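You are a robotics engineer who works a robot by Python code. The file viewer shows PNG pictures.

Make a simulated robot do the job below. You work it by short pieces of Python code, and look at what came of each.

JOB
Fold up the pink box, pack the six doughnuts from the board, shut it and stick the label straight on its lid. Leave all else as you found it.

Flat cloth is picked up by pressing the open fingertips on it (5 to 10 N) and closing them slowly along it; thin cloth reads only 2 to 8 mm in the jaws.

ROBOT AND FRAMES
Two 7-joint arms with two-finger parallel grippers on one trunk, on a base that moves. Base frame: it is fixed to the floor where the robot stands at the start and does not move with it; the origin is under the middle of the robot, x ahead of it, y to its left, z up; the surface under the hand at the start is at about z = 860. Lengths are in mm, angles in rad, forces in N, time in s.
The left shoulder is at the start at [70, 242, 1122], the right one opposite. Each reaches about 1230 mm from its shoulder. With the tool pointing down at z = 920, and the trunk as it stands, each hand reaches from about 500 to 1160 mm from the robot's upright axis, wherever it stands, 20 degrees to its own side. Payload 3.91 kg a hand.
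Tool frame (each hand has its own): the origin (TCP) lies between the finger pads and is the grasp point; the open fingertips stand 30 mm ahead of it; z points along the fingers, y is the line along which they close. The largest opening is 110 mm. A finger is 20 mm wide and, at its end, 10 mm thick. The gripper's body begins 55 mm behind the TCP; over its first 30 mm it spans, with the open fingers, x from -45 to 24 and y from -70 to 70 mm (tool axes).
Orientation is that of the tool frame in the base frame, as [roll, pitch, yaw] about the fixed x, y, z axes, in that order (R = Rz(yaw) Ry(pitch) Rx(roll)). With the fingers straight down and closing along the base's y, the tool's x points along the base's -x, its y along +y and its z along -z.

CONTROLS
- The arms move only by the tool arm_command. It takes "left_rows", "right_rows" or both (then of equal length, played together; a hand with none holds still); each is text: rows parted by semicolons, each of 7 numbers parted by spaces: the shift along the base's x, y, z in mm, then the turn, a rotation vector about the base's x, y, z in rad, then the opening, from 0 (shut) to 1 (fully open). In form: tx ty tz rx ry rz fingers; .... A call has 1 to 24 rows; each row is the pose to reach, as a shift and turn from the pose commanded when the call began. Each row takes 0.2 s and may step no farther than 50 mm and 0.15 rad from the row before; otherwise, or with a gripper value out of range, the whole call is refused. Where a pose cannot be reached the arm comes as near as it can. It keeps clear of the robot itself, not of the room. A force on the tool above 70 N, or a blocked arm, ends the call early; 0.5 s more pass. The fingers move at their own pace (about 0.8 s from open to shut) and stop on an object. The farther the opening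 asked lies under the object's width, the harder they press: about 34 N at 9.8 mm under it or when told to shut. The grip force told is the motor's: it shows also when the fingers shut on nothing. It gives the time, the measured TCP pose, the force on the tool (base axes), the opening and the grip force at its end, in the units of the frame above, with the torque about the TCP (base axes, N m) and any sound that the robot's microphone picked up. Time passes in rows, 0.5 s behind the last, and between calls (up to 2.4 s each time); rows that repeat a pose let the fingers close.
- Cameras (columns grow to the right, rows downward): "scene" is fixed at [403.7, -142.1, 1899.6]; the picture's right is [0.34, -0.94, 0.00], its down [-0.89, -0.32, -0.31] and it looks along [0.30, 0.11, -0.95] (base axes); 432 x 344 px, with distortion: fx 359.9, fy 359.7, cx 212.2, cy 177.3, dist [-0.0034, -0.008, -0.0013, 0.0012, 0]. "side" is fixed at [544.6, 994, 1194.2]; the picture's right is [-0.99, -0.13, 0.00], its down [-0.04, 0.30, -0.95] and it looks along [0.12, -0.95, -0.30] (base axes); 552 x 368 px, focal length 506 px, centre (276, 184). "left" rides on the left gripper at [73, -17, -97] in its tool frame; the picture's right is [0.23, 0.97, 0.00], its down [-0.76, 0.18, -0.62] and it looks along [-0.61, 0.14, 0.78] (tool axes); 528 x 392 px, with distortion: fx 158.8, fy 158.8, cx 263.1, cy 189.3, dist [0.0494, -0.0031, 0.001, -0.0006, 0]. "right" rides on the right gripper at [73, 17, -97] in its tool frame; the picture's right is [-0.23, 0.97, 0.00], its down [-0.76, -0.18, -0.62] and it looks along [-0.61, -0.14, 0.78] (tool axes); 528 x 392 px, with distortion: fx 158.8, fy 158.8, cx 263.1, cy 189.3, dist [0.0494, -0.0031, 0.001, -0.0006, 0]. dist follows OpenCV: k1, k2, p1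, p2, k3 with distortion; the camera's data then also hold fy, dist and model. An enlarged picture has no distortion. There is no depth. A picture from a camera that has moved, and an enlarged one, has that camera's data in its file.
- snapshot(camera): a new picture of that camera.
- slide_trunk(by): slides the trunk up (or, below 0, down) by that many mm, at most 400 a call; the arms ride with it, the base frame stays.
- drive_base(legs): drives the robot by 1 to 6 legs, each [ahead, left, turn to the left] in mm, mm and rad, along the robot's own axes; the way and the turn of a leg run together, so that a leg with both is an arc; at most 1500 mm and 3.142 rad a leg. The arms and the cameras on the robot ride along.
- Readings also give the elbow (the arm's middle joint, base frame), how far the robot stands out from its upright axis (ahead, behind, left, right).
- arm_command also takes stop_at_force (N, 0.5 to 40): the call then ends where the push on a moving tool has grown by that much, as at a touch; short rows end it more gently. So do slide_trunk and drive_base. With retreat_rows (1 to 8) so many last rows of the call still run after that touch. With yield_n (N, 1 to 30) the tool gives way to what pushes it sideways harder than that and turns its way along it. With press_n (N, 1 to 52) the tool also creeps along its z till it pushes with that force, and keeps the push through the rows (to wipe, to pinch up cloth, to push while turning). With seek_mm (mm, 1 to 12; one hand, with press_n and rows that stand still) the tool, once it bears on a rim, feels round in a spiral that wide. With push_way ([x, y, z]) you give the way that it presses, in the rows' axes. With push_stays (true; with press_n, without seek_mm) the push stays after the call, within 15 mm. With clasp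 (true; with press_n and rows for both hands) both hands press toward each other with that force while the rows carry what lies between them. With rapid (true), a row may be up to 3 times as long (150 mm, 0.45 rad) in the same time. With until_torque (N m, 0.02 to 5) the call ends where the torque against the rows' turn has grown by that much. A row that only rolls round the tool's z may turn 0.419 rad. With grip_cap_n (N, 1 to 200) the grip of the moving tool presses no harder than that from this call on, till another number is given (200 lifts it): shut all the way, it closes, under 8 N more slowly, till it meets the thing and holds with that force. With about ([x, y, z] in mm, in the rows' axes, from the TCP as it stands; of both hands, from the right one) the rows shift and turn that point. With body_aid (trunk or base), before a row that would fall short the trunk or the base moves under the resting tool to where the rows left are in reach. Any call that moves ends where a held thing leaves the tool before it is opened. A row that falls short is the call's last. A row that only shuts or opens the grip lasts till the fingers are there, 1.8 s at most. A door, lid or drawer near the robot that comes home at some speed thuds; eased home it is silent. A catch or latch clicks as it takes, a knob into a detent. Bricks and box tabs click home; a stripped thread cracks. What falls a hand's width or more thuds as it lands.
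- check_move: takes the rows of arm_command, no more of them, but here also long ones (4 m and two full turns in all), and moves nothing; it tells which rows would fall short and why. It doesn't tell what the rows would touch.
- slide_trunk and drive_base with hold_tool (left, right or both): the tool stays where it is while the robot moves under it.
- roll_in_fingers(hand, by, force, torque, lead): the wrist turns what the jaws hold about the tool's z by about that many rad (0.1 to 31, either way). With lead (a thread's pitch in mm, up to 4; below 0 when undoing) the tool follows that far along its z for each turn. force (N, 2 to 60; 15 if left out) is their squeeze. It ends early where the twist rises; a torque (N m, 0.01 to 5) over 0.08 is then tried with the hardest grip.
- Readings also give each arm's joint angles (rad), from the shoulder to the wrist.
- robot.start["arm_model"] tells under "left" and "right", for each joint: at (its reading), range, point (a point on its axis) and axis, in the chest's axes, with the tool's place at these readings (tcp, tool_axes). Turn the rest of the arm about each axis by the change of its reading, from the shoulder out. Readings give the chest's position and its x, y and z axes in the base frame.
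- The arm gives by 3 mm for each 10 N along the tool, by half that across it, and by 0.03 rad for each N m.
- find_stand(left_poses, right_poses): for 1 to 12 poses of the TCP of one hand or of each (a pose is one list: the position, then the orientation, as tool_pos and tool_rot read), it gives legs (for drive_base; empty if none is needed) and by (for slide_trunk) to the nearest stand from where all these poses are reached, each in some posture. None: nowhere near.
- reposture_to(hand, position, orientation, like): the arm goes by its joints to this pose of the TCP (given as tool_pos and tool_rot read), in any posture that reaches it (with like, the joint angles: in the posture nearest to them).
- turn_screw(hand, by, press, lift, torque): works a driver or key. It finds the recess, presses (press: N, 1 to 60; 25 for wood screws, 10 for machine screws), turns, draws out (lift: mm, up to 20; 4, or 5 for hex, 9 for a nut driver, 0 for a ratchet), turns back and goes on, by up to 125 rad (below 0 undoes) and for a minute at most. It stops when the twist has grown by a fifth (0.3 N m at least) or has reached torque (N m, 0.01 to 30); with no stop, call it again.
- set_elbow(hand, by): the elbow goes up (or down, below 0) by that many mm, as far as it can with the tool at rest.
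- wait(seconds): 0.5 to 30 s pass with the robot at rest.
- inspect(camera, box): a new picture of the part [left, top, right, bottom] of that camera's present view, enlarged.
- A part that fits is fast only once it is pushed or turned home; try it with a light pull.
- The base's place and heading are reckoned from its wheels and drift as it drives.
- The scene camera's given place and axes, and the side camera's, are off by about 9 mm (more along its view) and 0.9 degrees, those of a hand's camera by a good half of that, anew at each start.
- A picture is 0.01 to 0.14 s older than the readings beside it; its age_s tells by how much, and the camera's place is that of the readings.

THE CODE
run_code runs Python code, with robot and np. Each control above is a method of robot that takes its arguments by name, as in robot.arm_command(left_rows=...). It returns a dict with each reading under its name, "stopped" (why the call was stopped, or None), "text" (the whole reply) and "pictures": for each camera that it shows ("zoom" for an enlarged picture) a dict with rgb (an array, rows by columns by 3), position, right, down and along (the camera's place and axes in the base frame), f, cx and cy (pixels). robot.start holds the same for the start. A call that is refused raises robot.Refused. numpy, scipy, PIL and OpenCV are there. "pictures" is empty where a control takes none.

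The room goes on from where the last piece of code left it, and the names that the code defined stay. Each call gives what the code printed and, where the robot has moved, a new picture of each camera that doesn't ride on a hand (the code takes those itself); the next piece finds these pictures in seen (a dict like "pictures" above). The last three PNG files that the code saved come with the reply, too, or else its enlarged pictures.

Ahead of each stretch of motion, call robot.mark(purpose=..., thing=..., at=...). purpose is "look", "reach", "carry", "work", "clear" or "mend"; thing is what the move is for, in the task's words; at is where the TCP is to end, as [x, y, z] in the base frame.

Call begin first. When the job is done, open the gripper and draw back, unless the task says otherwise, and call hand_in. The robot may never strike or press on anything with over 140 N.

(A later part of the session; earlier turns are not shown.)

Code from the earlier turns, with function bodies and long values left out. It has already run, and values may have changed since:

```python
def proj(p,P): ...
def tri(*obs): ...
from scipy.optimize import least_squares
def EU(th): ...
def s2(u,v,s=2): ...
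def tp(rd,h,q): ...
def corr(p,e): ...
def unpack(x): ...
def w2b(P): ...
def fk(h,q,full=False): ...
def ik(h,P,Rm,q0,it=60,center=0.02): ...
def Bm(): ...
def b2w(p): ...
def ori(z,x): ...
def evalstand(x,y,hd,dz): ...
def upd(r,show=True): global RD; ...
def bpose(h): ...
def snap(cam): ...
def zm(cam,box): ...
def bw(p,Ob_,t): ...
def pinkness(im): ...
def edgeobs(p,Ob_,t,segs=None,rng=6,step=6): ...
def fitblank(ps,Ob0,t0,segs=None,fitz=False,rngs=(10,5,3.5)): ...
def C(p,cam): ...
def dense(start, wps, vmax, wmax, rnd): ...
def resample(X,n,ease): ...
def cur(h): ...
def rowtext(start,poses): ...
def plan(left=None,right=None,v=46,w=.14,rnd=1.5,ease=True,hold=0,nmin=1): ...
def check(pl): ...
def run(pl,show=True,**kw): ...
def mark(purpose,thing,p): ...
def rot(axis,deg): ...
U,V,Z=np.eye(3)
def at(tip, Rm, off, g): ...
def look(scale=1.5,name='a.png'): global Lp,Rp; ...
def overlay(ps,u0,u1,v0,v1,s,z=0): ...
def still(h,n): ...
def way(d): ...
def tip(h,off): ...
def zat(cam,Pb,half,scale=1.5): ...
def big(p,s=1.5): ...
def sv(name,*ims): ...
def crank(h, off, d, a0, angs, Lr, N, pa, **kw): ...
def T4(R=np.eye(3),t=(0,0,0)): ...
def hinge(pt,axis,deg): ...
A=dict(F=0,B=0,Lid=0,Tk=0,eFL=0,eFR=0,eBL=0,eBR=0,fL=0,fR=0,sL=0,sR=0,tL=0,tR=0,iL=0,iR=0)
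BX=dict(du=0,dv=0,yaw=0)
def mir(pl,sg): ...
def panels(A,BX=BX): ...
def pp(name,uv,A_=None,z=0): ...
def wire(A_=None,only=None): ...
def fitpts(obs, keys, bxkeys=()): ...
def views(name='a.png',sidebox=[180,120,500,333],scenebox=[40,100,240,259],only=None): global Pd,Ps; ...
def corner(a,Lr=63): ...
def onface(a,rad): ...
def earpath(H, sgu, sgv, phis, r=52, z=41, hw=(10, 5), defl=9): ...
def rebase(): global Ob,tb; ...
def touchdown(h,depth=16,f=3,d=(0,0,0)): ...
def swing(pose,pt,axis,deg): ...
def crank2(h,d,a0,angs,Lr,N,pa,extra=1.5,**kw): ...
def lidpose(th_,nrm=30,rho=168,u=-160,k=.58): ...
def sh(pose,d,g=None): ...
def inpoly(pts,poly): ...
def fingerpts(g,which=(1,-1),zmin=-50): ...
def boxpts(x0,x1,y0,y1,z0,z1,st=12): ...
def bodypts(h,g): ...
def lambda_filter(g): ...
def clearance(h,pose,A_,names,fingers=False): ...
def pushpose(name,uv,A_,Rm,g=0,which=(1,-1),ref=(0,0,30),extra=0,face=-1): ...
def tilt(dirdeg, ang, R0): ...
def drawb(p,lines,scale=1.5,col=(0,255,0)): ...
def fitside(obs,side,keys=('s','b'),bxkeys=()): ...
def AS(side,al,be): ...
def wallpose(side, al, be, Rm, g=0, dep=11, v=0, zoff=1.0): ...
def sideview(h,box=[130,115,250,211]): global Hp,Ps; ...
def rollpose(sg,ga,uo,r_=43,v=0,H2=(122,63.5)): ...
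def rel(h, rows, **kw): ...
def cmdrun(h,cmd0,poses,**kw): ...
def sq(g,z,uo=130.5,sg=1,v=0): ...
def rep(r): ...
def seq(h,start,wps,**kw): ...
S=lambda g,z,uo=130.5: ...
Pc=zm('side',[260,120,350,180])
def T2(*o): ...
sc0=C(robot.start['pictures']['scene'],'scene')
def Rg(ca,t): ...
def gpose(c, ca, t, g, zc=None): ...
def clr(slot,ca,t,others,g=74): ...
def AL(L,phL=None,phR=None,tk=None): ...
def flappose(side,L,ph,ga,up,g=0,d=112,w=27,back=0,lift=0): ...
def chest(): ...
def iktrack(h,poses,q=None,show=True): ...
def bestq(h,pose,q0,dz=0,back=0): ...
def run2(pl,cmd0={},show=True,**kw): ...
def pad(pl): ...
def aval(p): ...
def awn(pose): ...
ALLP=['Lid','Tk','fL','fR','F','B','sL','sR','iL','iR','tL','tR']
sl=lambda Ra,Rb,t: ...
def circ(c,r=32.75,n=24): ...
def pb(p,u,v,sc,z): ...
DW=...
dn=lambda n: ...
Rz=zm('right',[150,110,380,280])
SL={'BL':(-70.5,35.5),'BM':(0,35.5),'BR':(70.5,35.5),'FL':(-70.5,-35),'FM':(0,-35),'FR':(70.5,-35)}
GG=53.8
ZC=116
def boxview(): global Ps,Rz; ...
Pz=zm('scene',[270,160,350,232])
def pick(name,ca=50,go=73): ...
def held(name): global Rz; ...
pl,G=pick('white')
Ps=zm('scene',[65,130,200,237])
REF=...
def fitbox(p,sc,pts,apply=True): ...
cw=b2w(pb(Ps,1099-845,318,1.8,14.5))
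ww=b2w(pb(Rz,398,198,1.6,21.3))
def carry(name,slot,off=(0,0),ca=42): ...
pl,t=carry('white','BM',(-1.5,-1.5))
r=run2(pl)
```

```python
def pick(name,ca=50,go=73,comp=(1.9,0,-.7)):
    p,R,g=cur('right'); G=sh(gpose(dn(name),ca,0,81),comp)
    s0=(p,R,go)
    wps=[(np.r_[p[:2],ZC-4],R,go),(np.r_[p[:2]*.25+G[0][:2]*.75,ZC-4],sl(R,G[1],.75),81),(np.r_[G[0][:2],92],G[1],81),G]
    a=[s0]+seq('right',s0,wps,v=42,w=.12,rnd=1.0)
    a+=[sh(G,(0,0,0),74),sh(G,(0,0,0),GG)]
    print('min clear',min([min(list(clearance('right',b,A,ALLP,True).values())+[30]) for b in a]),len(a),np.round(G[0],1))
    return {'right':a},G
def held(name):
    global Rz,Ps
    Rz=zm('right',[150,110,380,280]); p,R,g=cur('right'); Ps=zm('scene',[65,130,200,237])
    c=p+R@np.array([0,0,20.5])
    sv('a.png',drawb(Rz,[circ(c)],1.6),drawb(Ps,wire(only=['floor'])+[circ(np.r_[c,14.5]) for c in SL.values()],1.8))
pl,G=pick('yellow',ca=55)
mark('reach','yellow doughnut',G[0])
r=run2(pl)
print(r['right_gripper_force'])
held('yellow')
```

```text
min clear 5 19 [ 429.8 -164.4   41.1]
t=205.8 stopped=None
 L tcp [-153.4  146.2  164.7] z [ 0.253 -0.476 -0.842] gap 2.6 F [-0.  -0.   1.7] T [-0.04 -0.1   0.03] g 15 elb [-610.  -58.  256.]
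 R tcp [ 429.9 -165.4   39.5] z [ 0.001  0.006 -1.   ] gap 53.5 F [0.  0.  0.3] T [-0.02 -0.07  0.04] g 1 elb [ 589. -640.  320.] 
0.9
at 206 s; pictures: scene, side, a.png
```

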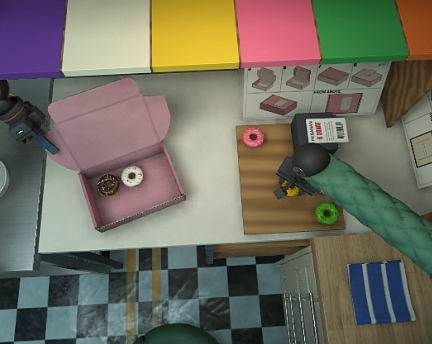

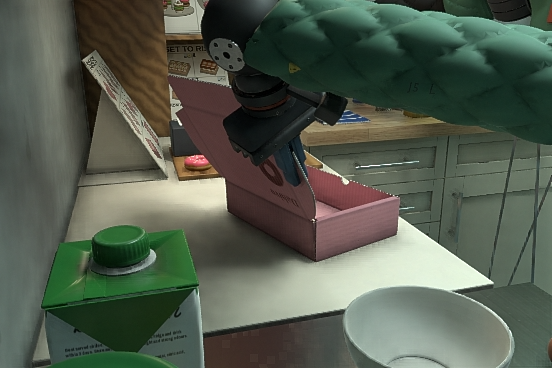

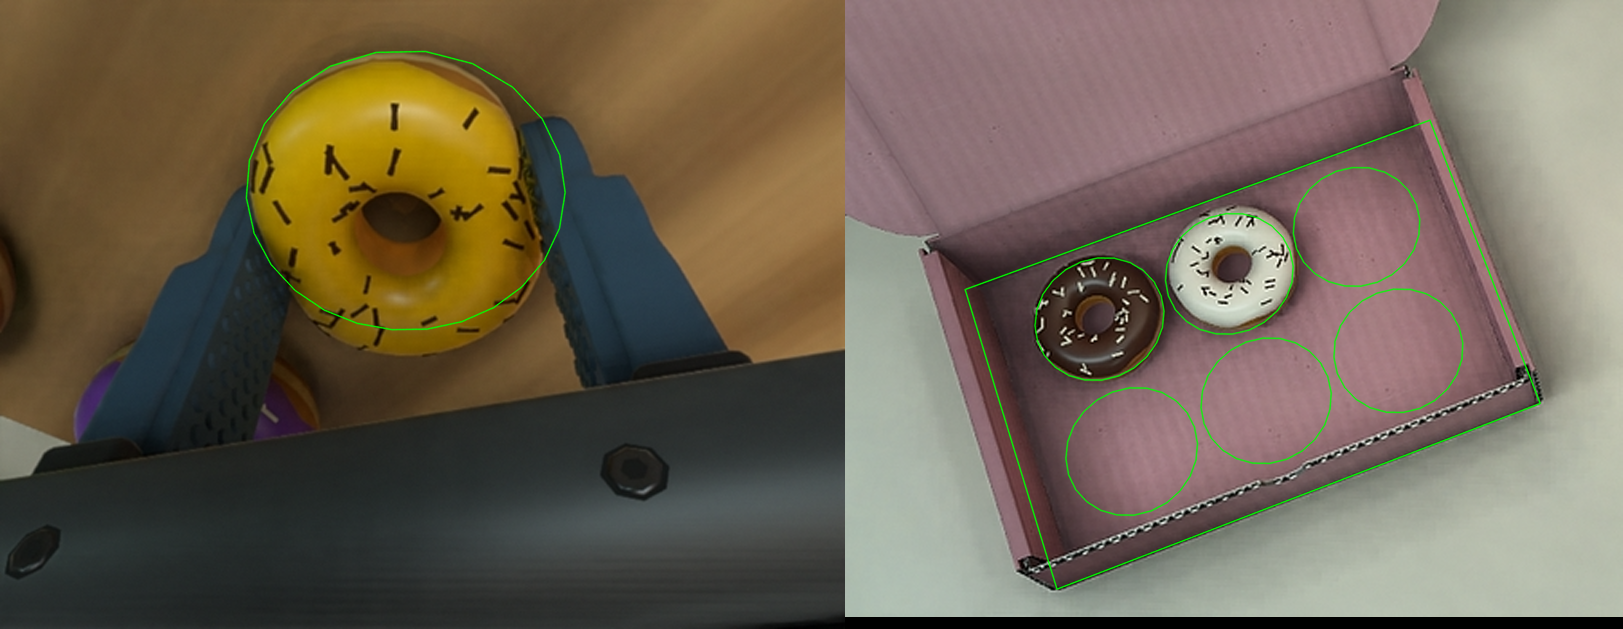

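```python
def inhand(u,v):
    o=pb(Rz,u,v,1.6,21.3)-cur('right')[0]; print('in hand',np.round(o[:2],1)); return o[:2]+[.6,1.5]
SL.update(BM=(5.5,38),BR=(73.5,36.5))
o=inhand(398,205)
pl,t=carry('yellow','BR',o+[1.2,0])
mark('carry','yellow doughnut',t)
r=run2(pl)
boxview()
```

```text
in hand [-2.4 -2.4]
min clear 4 18 [74.1 37.4 33.3]
t=209.8 stopped=None
 L tcp [-154.2  147.1  164.7] z [ 0.256 -0.478 -0.841] gap 2.6 F [ 1.2 -0.4  1.1] T [-0.06 -0.23  0.09] g 15 elb [-608.  -60.  257.]
 R tcp [74.7 36.4 34.8] z [-0.001 -0.005 -1.   ] gap 53.7 F [-0.4  0.1  1. ] T [ 0.02 -0.01 -0.01] g 2 elb [ 432. -318.  216.]
at 210 s; pictures: scene, side, a.png
```

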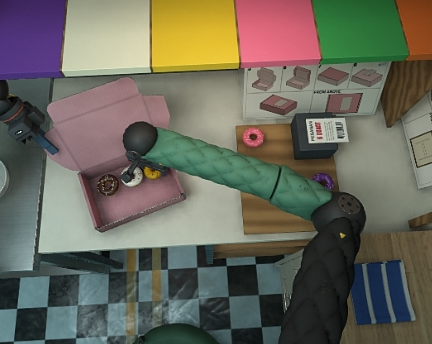

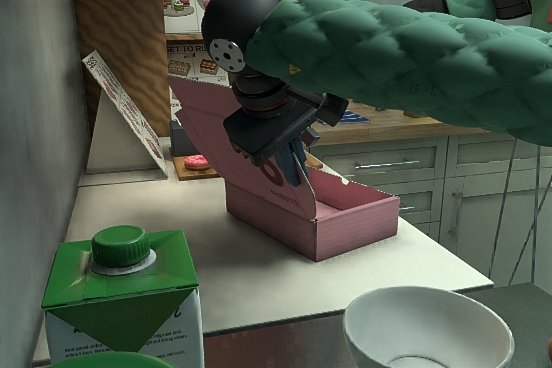

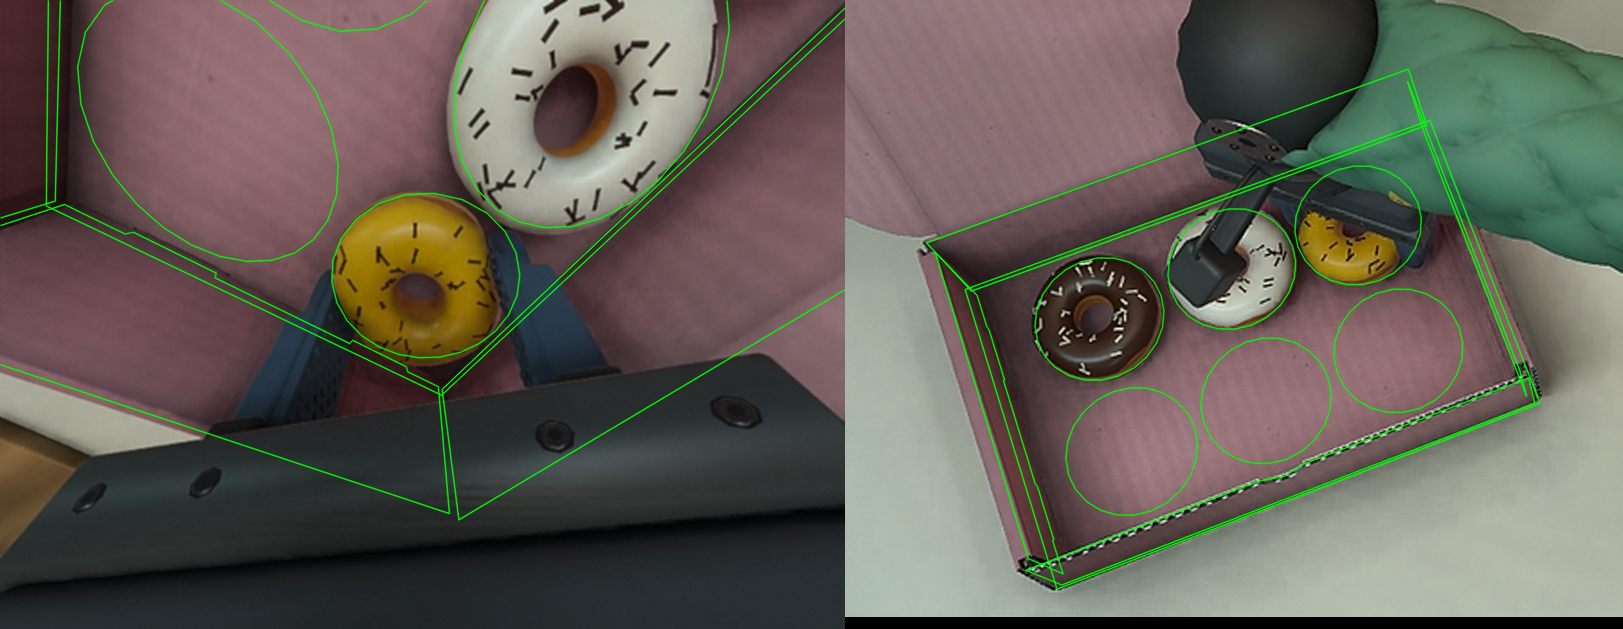

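```python
def segd(a,b,p):
    a,b,p=a[:2],b[:2],np.array(p,float); t=np.clip((p-a)@(b-a)/((b-a)@(b-a)),0,1); return np.linalg.norm(a+t*(b-a)-p)
c,Rc=chest()
for n in('purple','green'):
    G=gpose(dn(n),55,0,81); q0=np.array([0.92,1.307,-1.23,2.229,-1.88,1.436,-1.496])
    q,e,er,pts=ik('right',Rc.T@(b2w(G[0])-c),Rc.T@Bm()@G[1],q0); el=w2b(c+Rc@pts[3]); wr=G[0]+[0,0,190]
    print(n,np.round(q,2),np.round(el),round(segd(wr,el,(707,-372))),np.round(proj(sc0,b2w(el))),np.round(proj(sc0,b2w(wr))))
Pz=zm('scene',[330,60,432,300]); Pd=zm('side',[60,0,360,200])
sv('a.png',big(Pz,2),big(Pd,1.6))
```

```text
purple [ 1.    1.41 -1.27  1.89 -1.74  1.34 -1.94] [ 597. -673.  351.] 160 [[549. 359.]] [[349. 159.]]
green [ 0.84  1.56 -1.2   2.07 -1.76  1.26 -1.88] [ 593. -740.  390.] 195 [[593. 406.]] [[355. 195.]]
at 210 s; pictures: a.png
```

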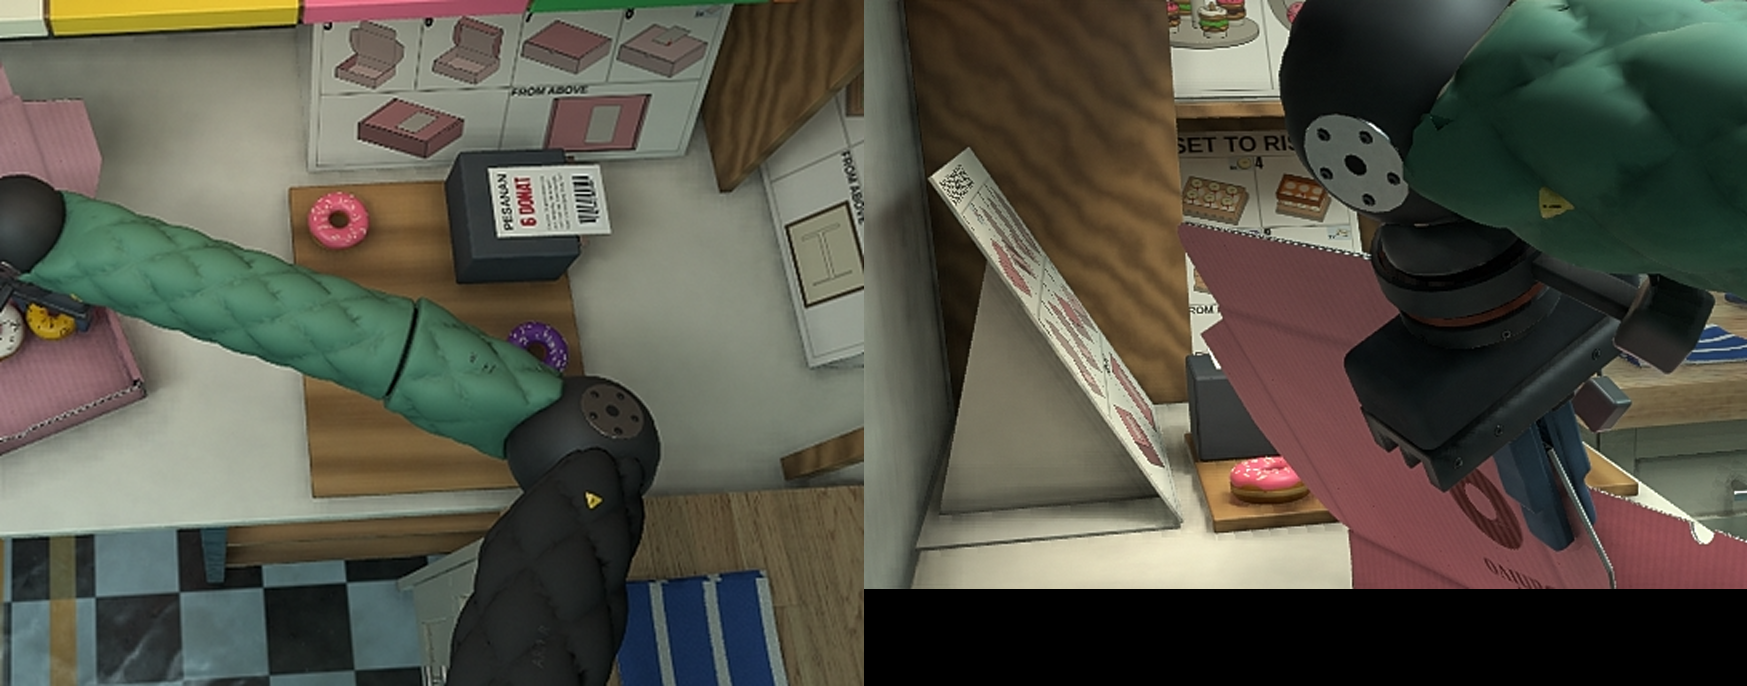

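```python
pl,G=pick('purple',ca=55,go=70,comp=(0,-1,0))
mark('reach','purple doughnut',G[0])
r=run2(pl)
print(r['right_gripper_force'])
held('purple')
```

```text
min clear 0 20 [ 513.9 -194.9   41.8]
t=217.2 stopped=None
 L tcp [-153.4  145.6  165.2] z [ 0.254 -0.475 -0.842] gap 2.6 F [-0.   0.2  1.4] T [-0.06 -0.15  0.1 ] g 15 elb [-610.  -59.  258.]
 R tcp [ 511.9 -194.5   43.6] z [-0.    -0.001 -1.   ] gap 54.4 F [-0.1 -0.1  0.1] T [-0.05 -0.01  0.  ] g 1 elb [ 594. -681.  351.] 
1.2
at 217 s; pictures: scene, side, a.png
```

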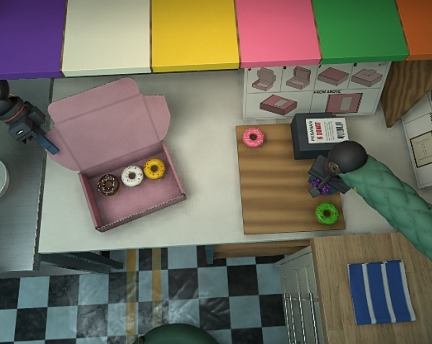

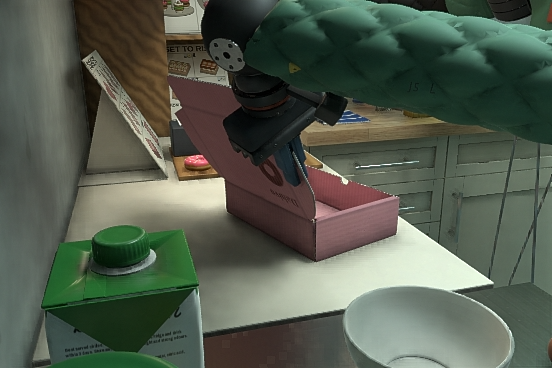

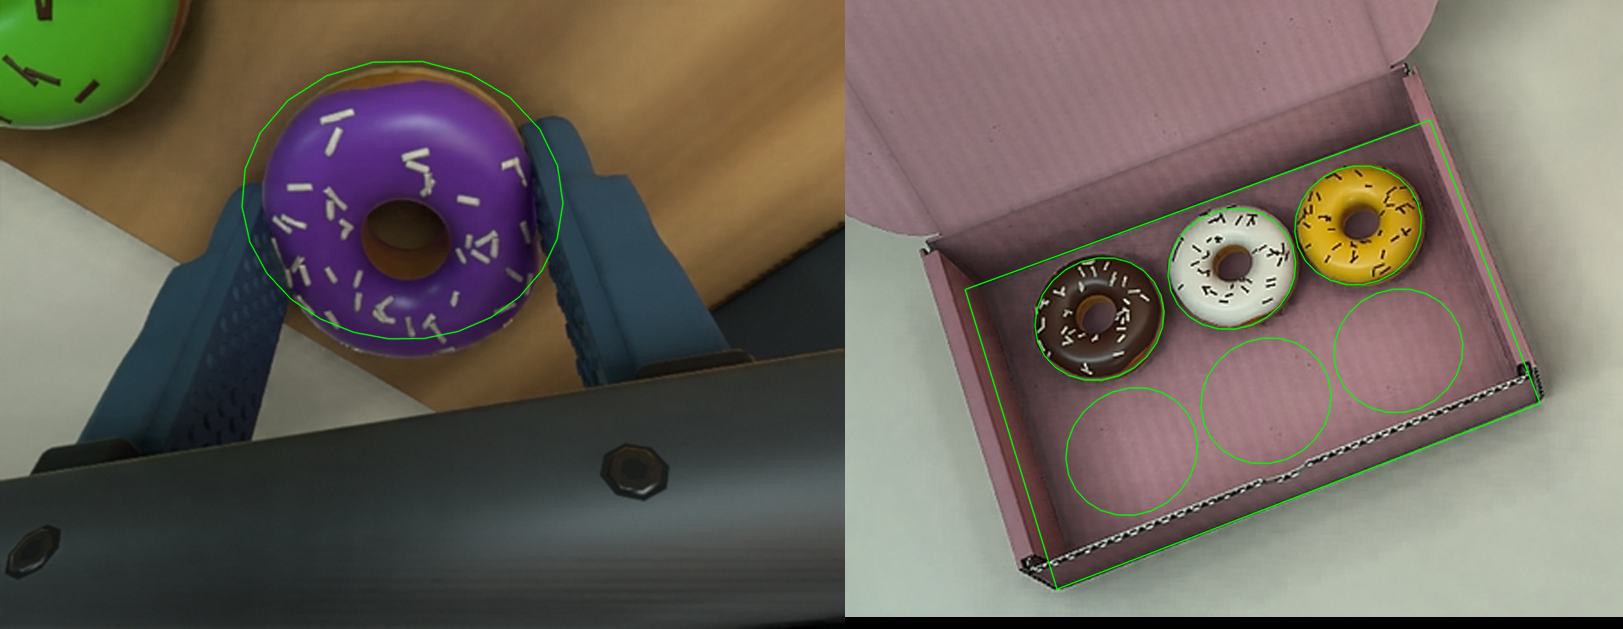

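```python
SL.update(FL=(-67.5,-33),FM=(2.5,-33),FR=(72.5,-33))
o=inhand(402,211)
pl,t=carry('purple','FL',o+[1.5,0],ca=44)
mark('carry','purple doughnut',t)
r=run2(pl)
boxview()
```

```text
in hand [-1.6 -0.7]
min clear 14 24 [-68.  -33.8  37.4]
t=223.1 stopped=None
 L tcp [-155.4  146.8  165.4] z [ 0.256 -0.477 -0.841] gap 2.6 F [-0.9  0.4  2.4] T [-0.06 -0.17  0.07] g 15 elb [-610.  -59.  258.]
 R tcp [-68.7 -32.6  37.8] z [ 0.     0.001 -1.   ] gap 54.4 F [-0.4  0.6  0. ] T [0.01 0.03 0.  ] g 1 elb [ 375. -276.  192.]
at 223 s; pictures: scene, side, a.png
```

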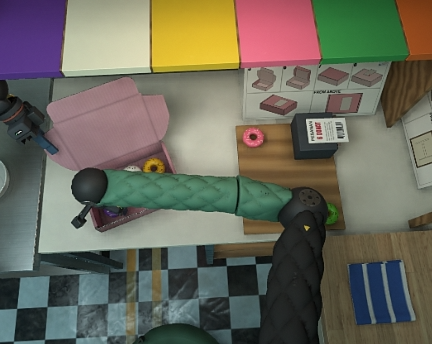

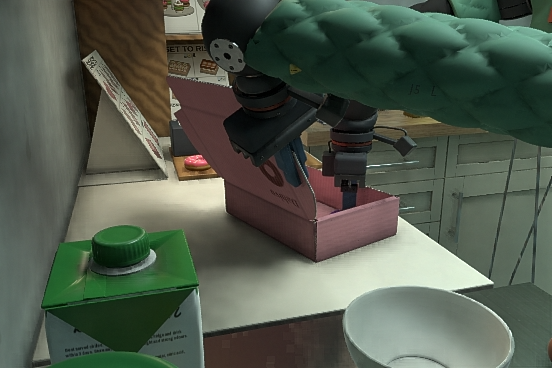

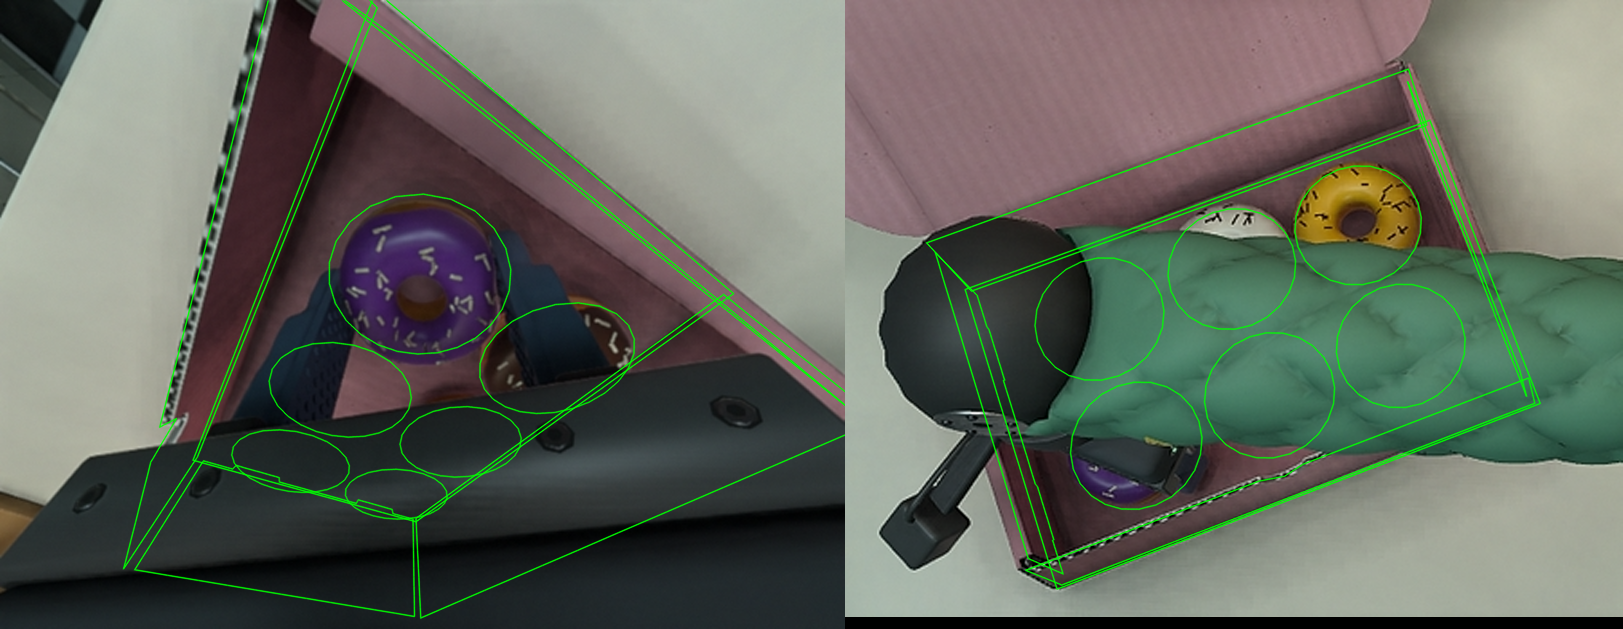

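```python
X,e=tri((Pc,s2(1262-828,115,1.5)),(sc0,(310,238))); print('counter corner',np.round(w2b(X)),e,np.round(dn('green')))
assert w2b(X)[2]<100
pl,G=pick('green',ca=50,go=72,comp=(1,-1,-.5))
mark('reach','green doughnut',G[0])
r=run2(pl)
print(r['right_gripper_force'])
held('green')
```

```text
counter corner [ 405. -319.   46.] [2.876875768919536, 2.8768757689196205] [ 485. -278.   21.]
min clear 7 22 [ 486.2 -278.7   41.3]
t=231.9 stopped=None
 L tcp [-154.   147.5  165.5] z [ 0.253 -0.477 -0.841] gap 2.6 F [0.2 0.5 1.3] T [-0.03 -0.19  0.07] g 16 elb [-611.  -58.  258.]
 R tcp [ 488.9 -279.7   40.6] z [ 0.003  0.002 -1.   ] gap 52.8 F [ 0.  -0.1 -0.1] T [ 0.01 -0.01  0.  ] g 1 elb [ 591. -751.  396.] 
1.1
at 232 s; pictures: scene, side, a.png
```

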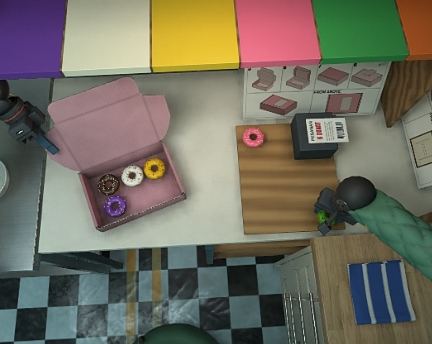

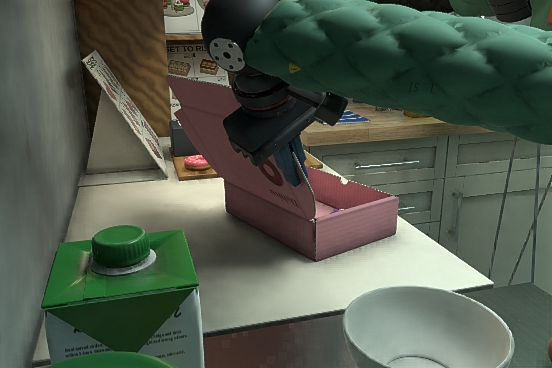

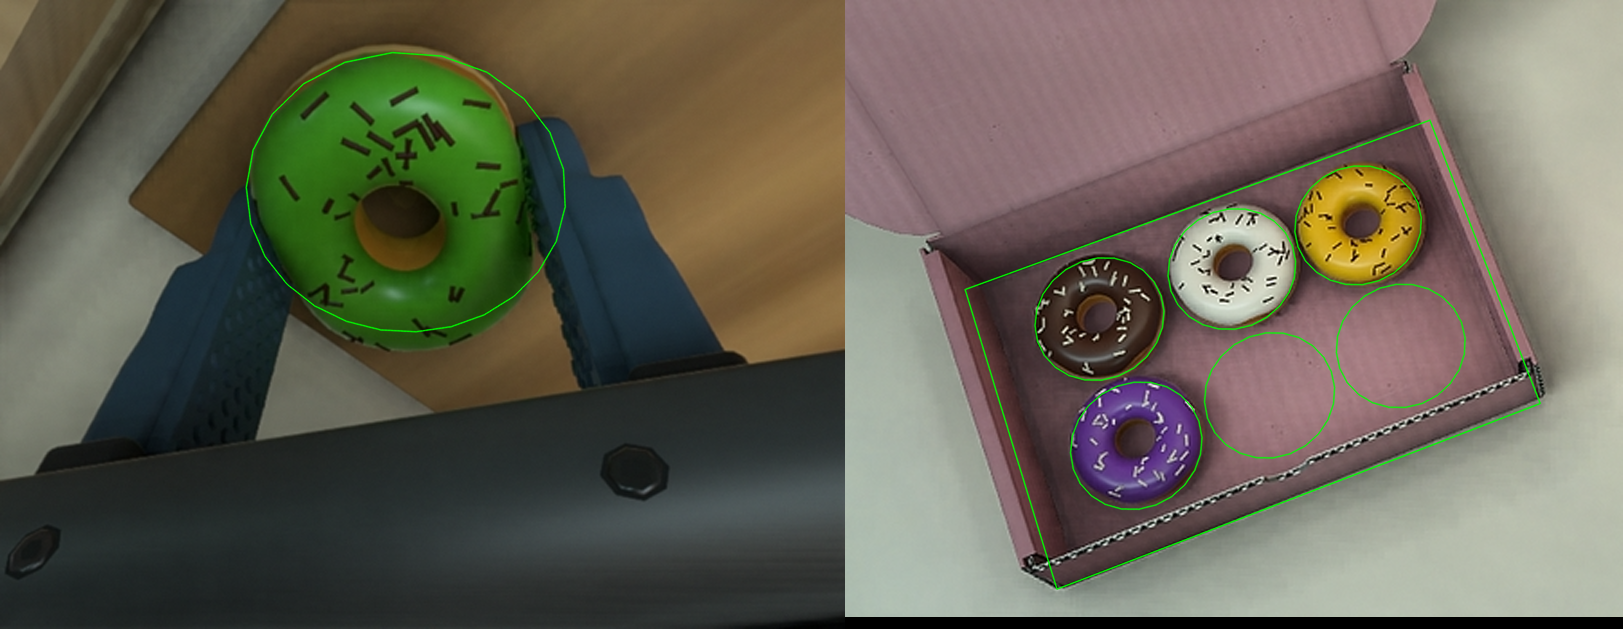

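```python
SL.update(FL=(-66.5,-31),FM=(3.5,-32.5),FR=(73.5,-32.5))
o=inhand(395,198)
pl,t=carry('green','FM',o+[0,1.0],ca=44)
mark('carry','green doughnut',t)
r=run2(pl)
boxview()
```

```text
in hand [-3.2 -3.9]
min clear 16 22 [  6.1 -31.1  34.4]
t=237.3 stopped=None
 L tcp [-155.2  148.5  163.9] z [ 0.256 -0.477 -0.841] gap 2.6 F [-0.9  0.1  1.4] T [-0.06 -0.22  0.07] g 15 elb [-611.  -59.  260.]
 R tcp [  5.5 -30.7  34. ] z [-0.007 -0.001 -1.   ] gap 54.4 F [ 0.3 -0.8 -0.4] T [0.03 0.03 0.01] g 2 elb [ 419. -318.  193.]
at 237 s; pictures: scene, side, a.png
```

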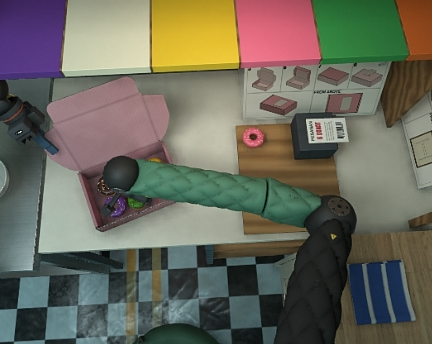

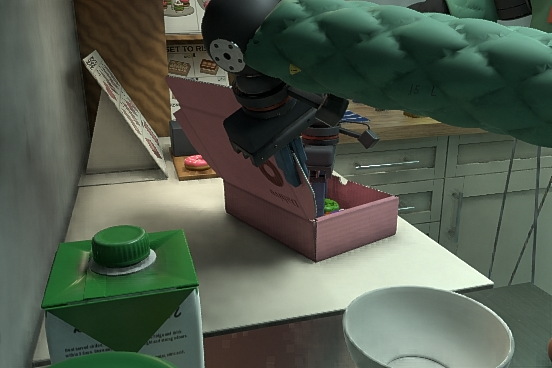

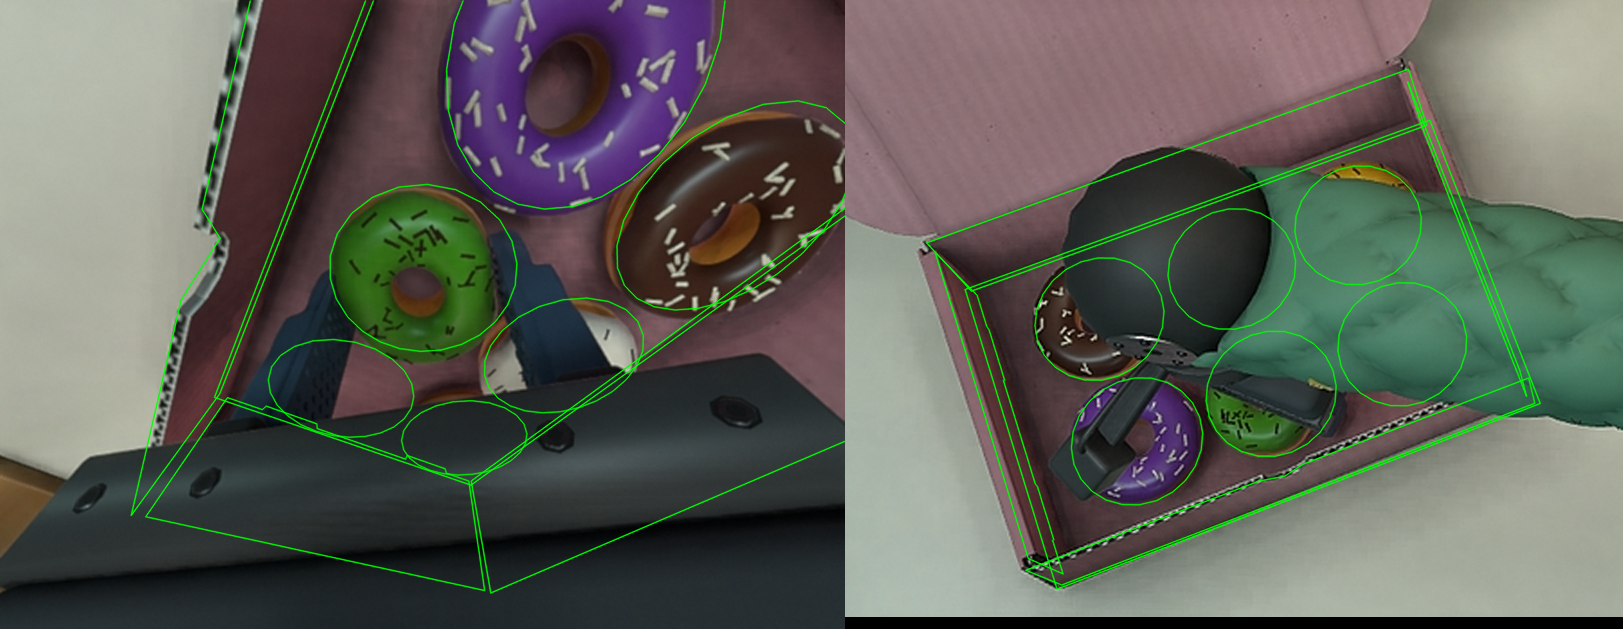

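```python
pl,G=pick('pink',ca=46,go=72,comp=(.5,0,-.3))
mark('reach','pink doughnut',G[0])
r=run2(pl)
print(r['right_gripper_force'])
held('pink')
```

```text
min clear 10 17 [386.3  14.1  41.5]
t=244.1 stopped=None
 L tcp [-152.9  146.4  165. ] z [ 0.251 -0.476 -0.843] gap 2.6 F [0.1 0.6 1.3] T [-0.03 -0.18  0.1 ] g 15 elb [-611.  -59.  260.]
 R tcp [385.2  12.2  41.7] z [ 0.007 -0.007 -1.   ] gap 54.4 F [-0.1 -0.1  0.1] T [ 0.04  0.03 -0.02] g 2 elb [ 546. -468.  271.] 
1.9
at 244 s; pictures: scene, side, a.png
```

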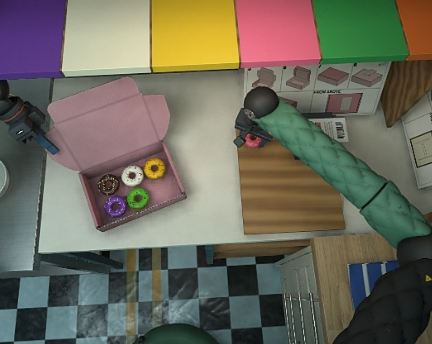

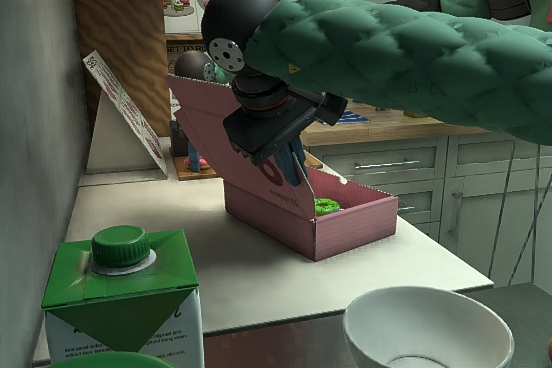

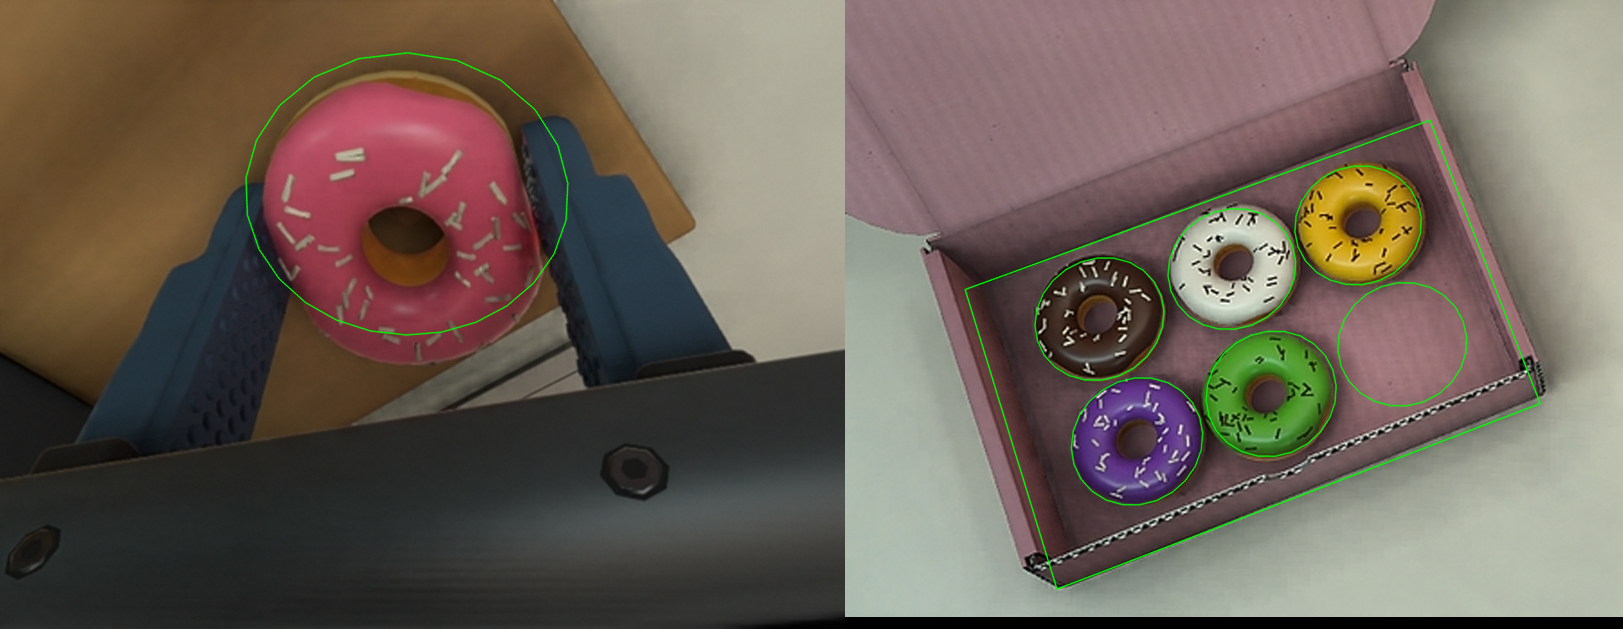

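```python
o=inhand(403,219)
SLW={k:b2w((*v,0)) for k,v in SL.items()}
fitbox(Ps,1.8,{'FR':(1548-845,393),'FL':(1060-845,587),'BL':(982-845,284),'BR':(1417-845,123),'LT':(921-845,249),'RT':(1403-845,78)})
SL={k:w2b(v)[:2] for k,v in SLW.items()}; print({k:np.round(v,1) for k,v in SL.items()})
pl,t=carry('pink','FR',o+[0.5,0.5],ca=45)
mark('carry','pink doughnut',t)
r=run2(pl)
boxview()
Pd=zm('side',[155,60,365,200]); Ps=zm('scene',[30,65,200,200])
on=['Lid','Tk','fL','fR','B']
sv('b.png',drawb(Pd,wire(only=on),1.6),drawb(Ps,wire(only=on),1.8))
sv('c.png',big(Pd,1.6),big(Ps,1.8))
```

```text
in hand [ 0.8 -0.5]
box shift [2.29 1.8  0.54] [-2.  -0.8  0.4 -0.   1.2 -0.4 -1.   1.   0.6 -0.6  0.8  1. ]
{'BL': array([-67.4,  36.2]), 'BM': array([ 3.6, 36.2]), 'BR': array([71.5, 34. ]), 'FL': array([-69.1, -32.2]), 'FM': array([  0.9, -34.3]), 'FR': array([ 70.9, -35. ])}
min clear 10 15 [ 69.  -36.4  35.5]
t=248.1 stopped=None
 L tcp [-156.2  147.4  164.2] z [ 0.248 -0.48  -0.841] gap 2.6 F [-0.   0.3  1.4] T [-0.07 -0.15  0.1 ] g 15 elb [-614.  -55.  260.]
 R tcp [ 71.  -37.   35.9] z [-0.004  0.004 -1.   ] gap 54.4 F [-1.   0.9 -1. ] T [-0.    0.01 -0.01] g 2 elb [ 456. -365.  210.]
at 248 s; pictures: scene, side, a.png, b.png, c.png
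```

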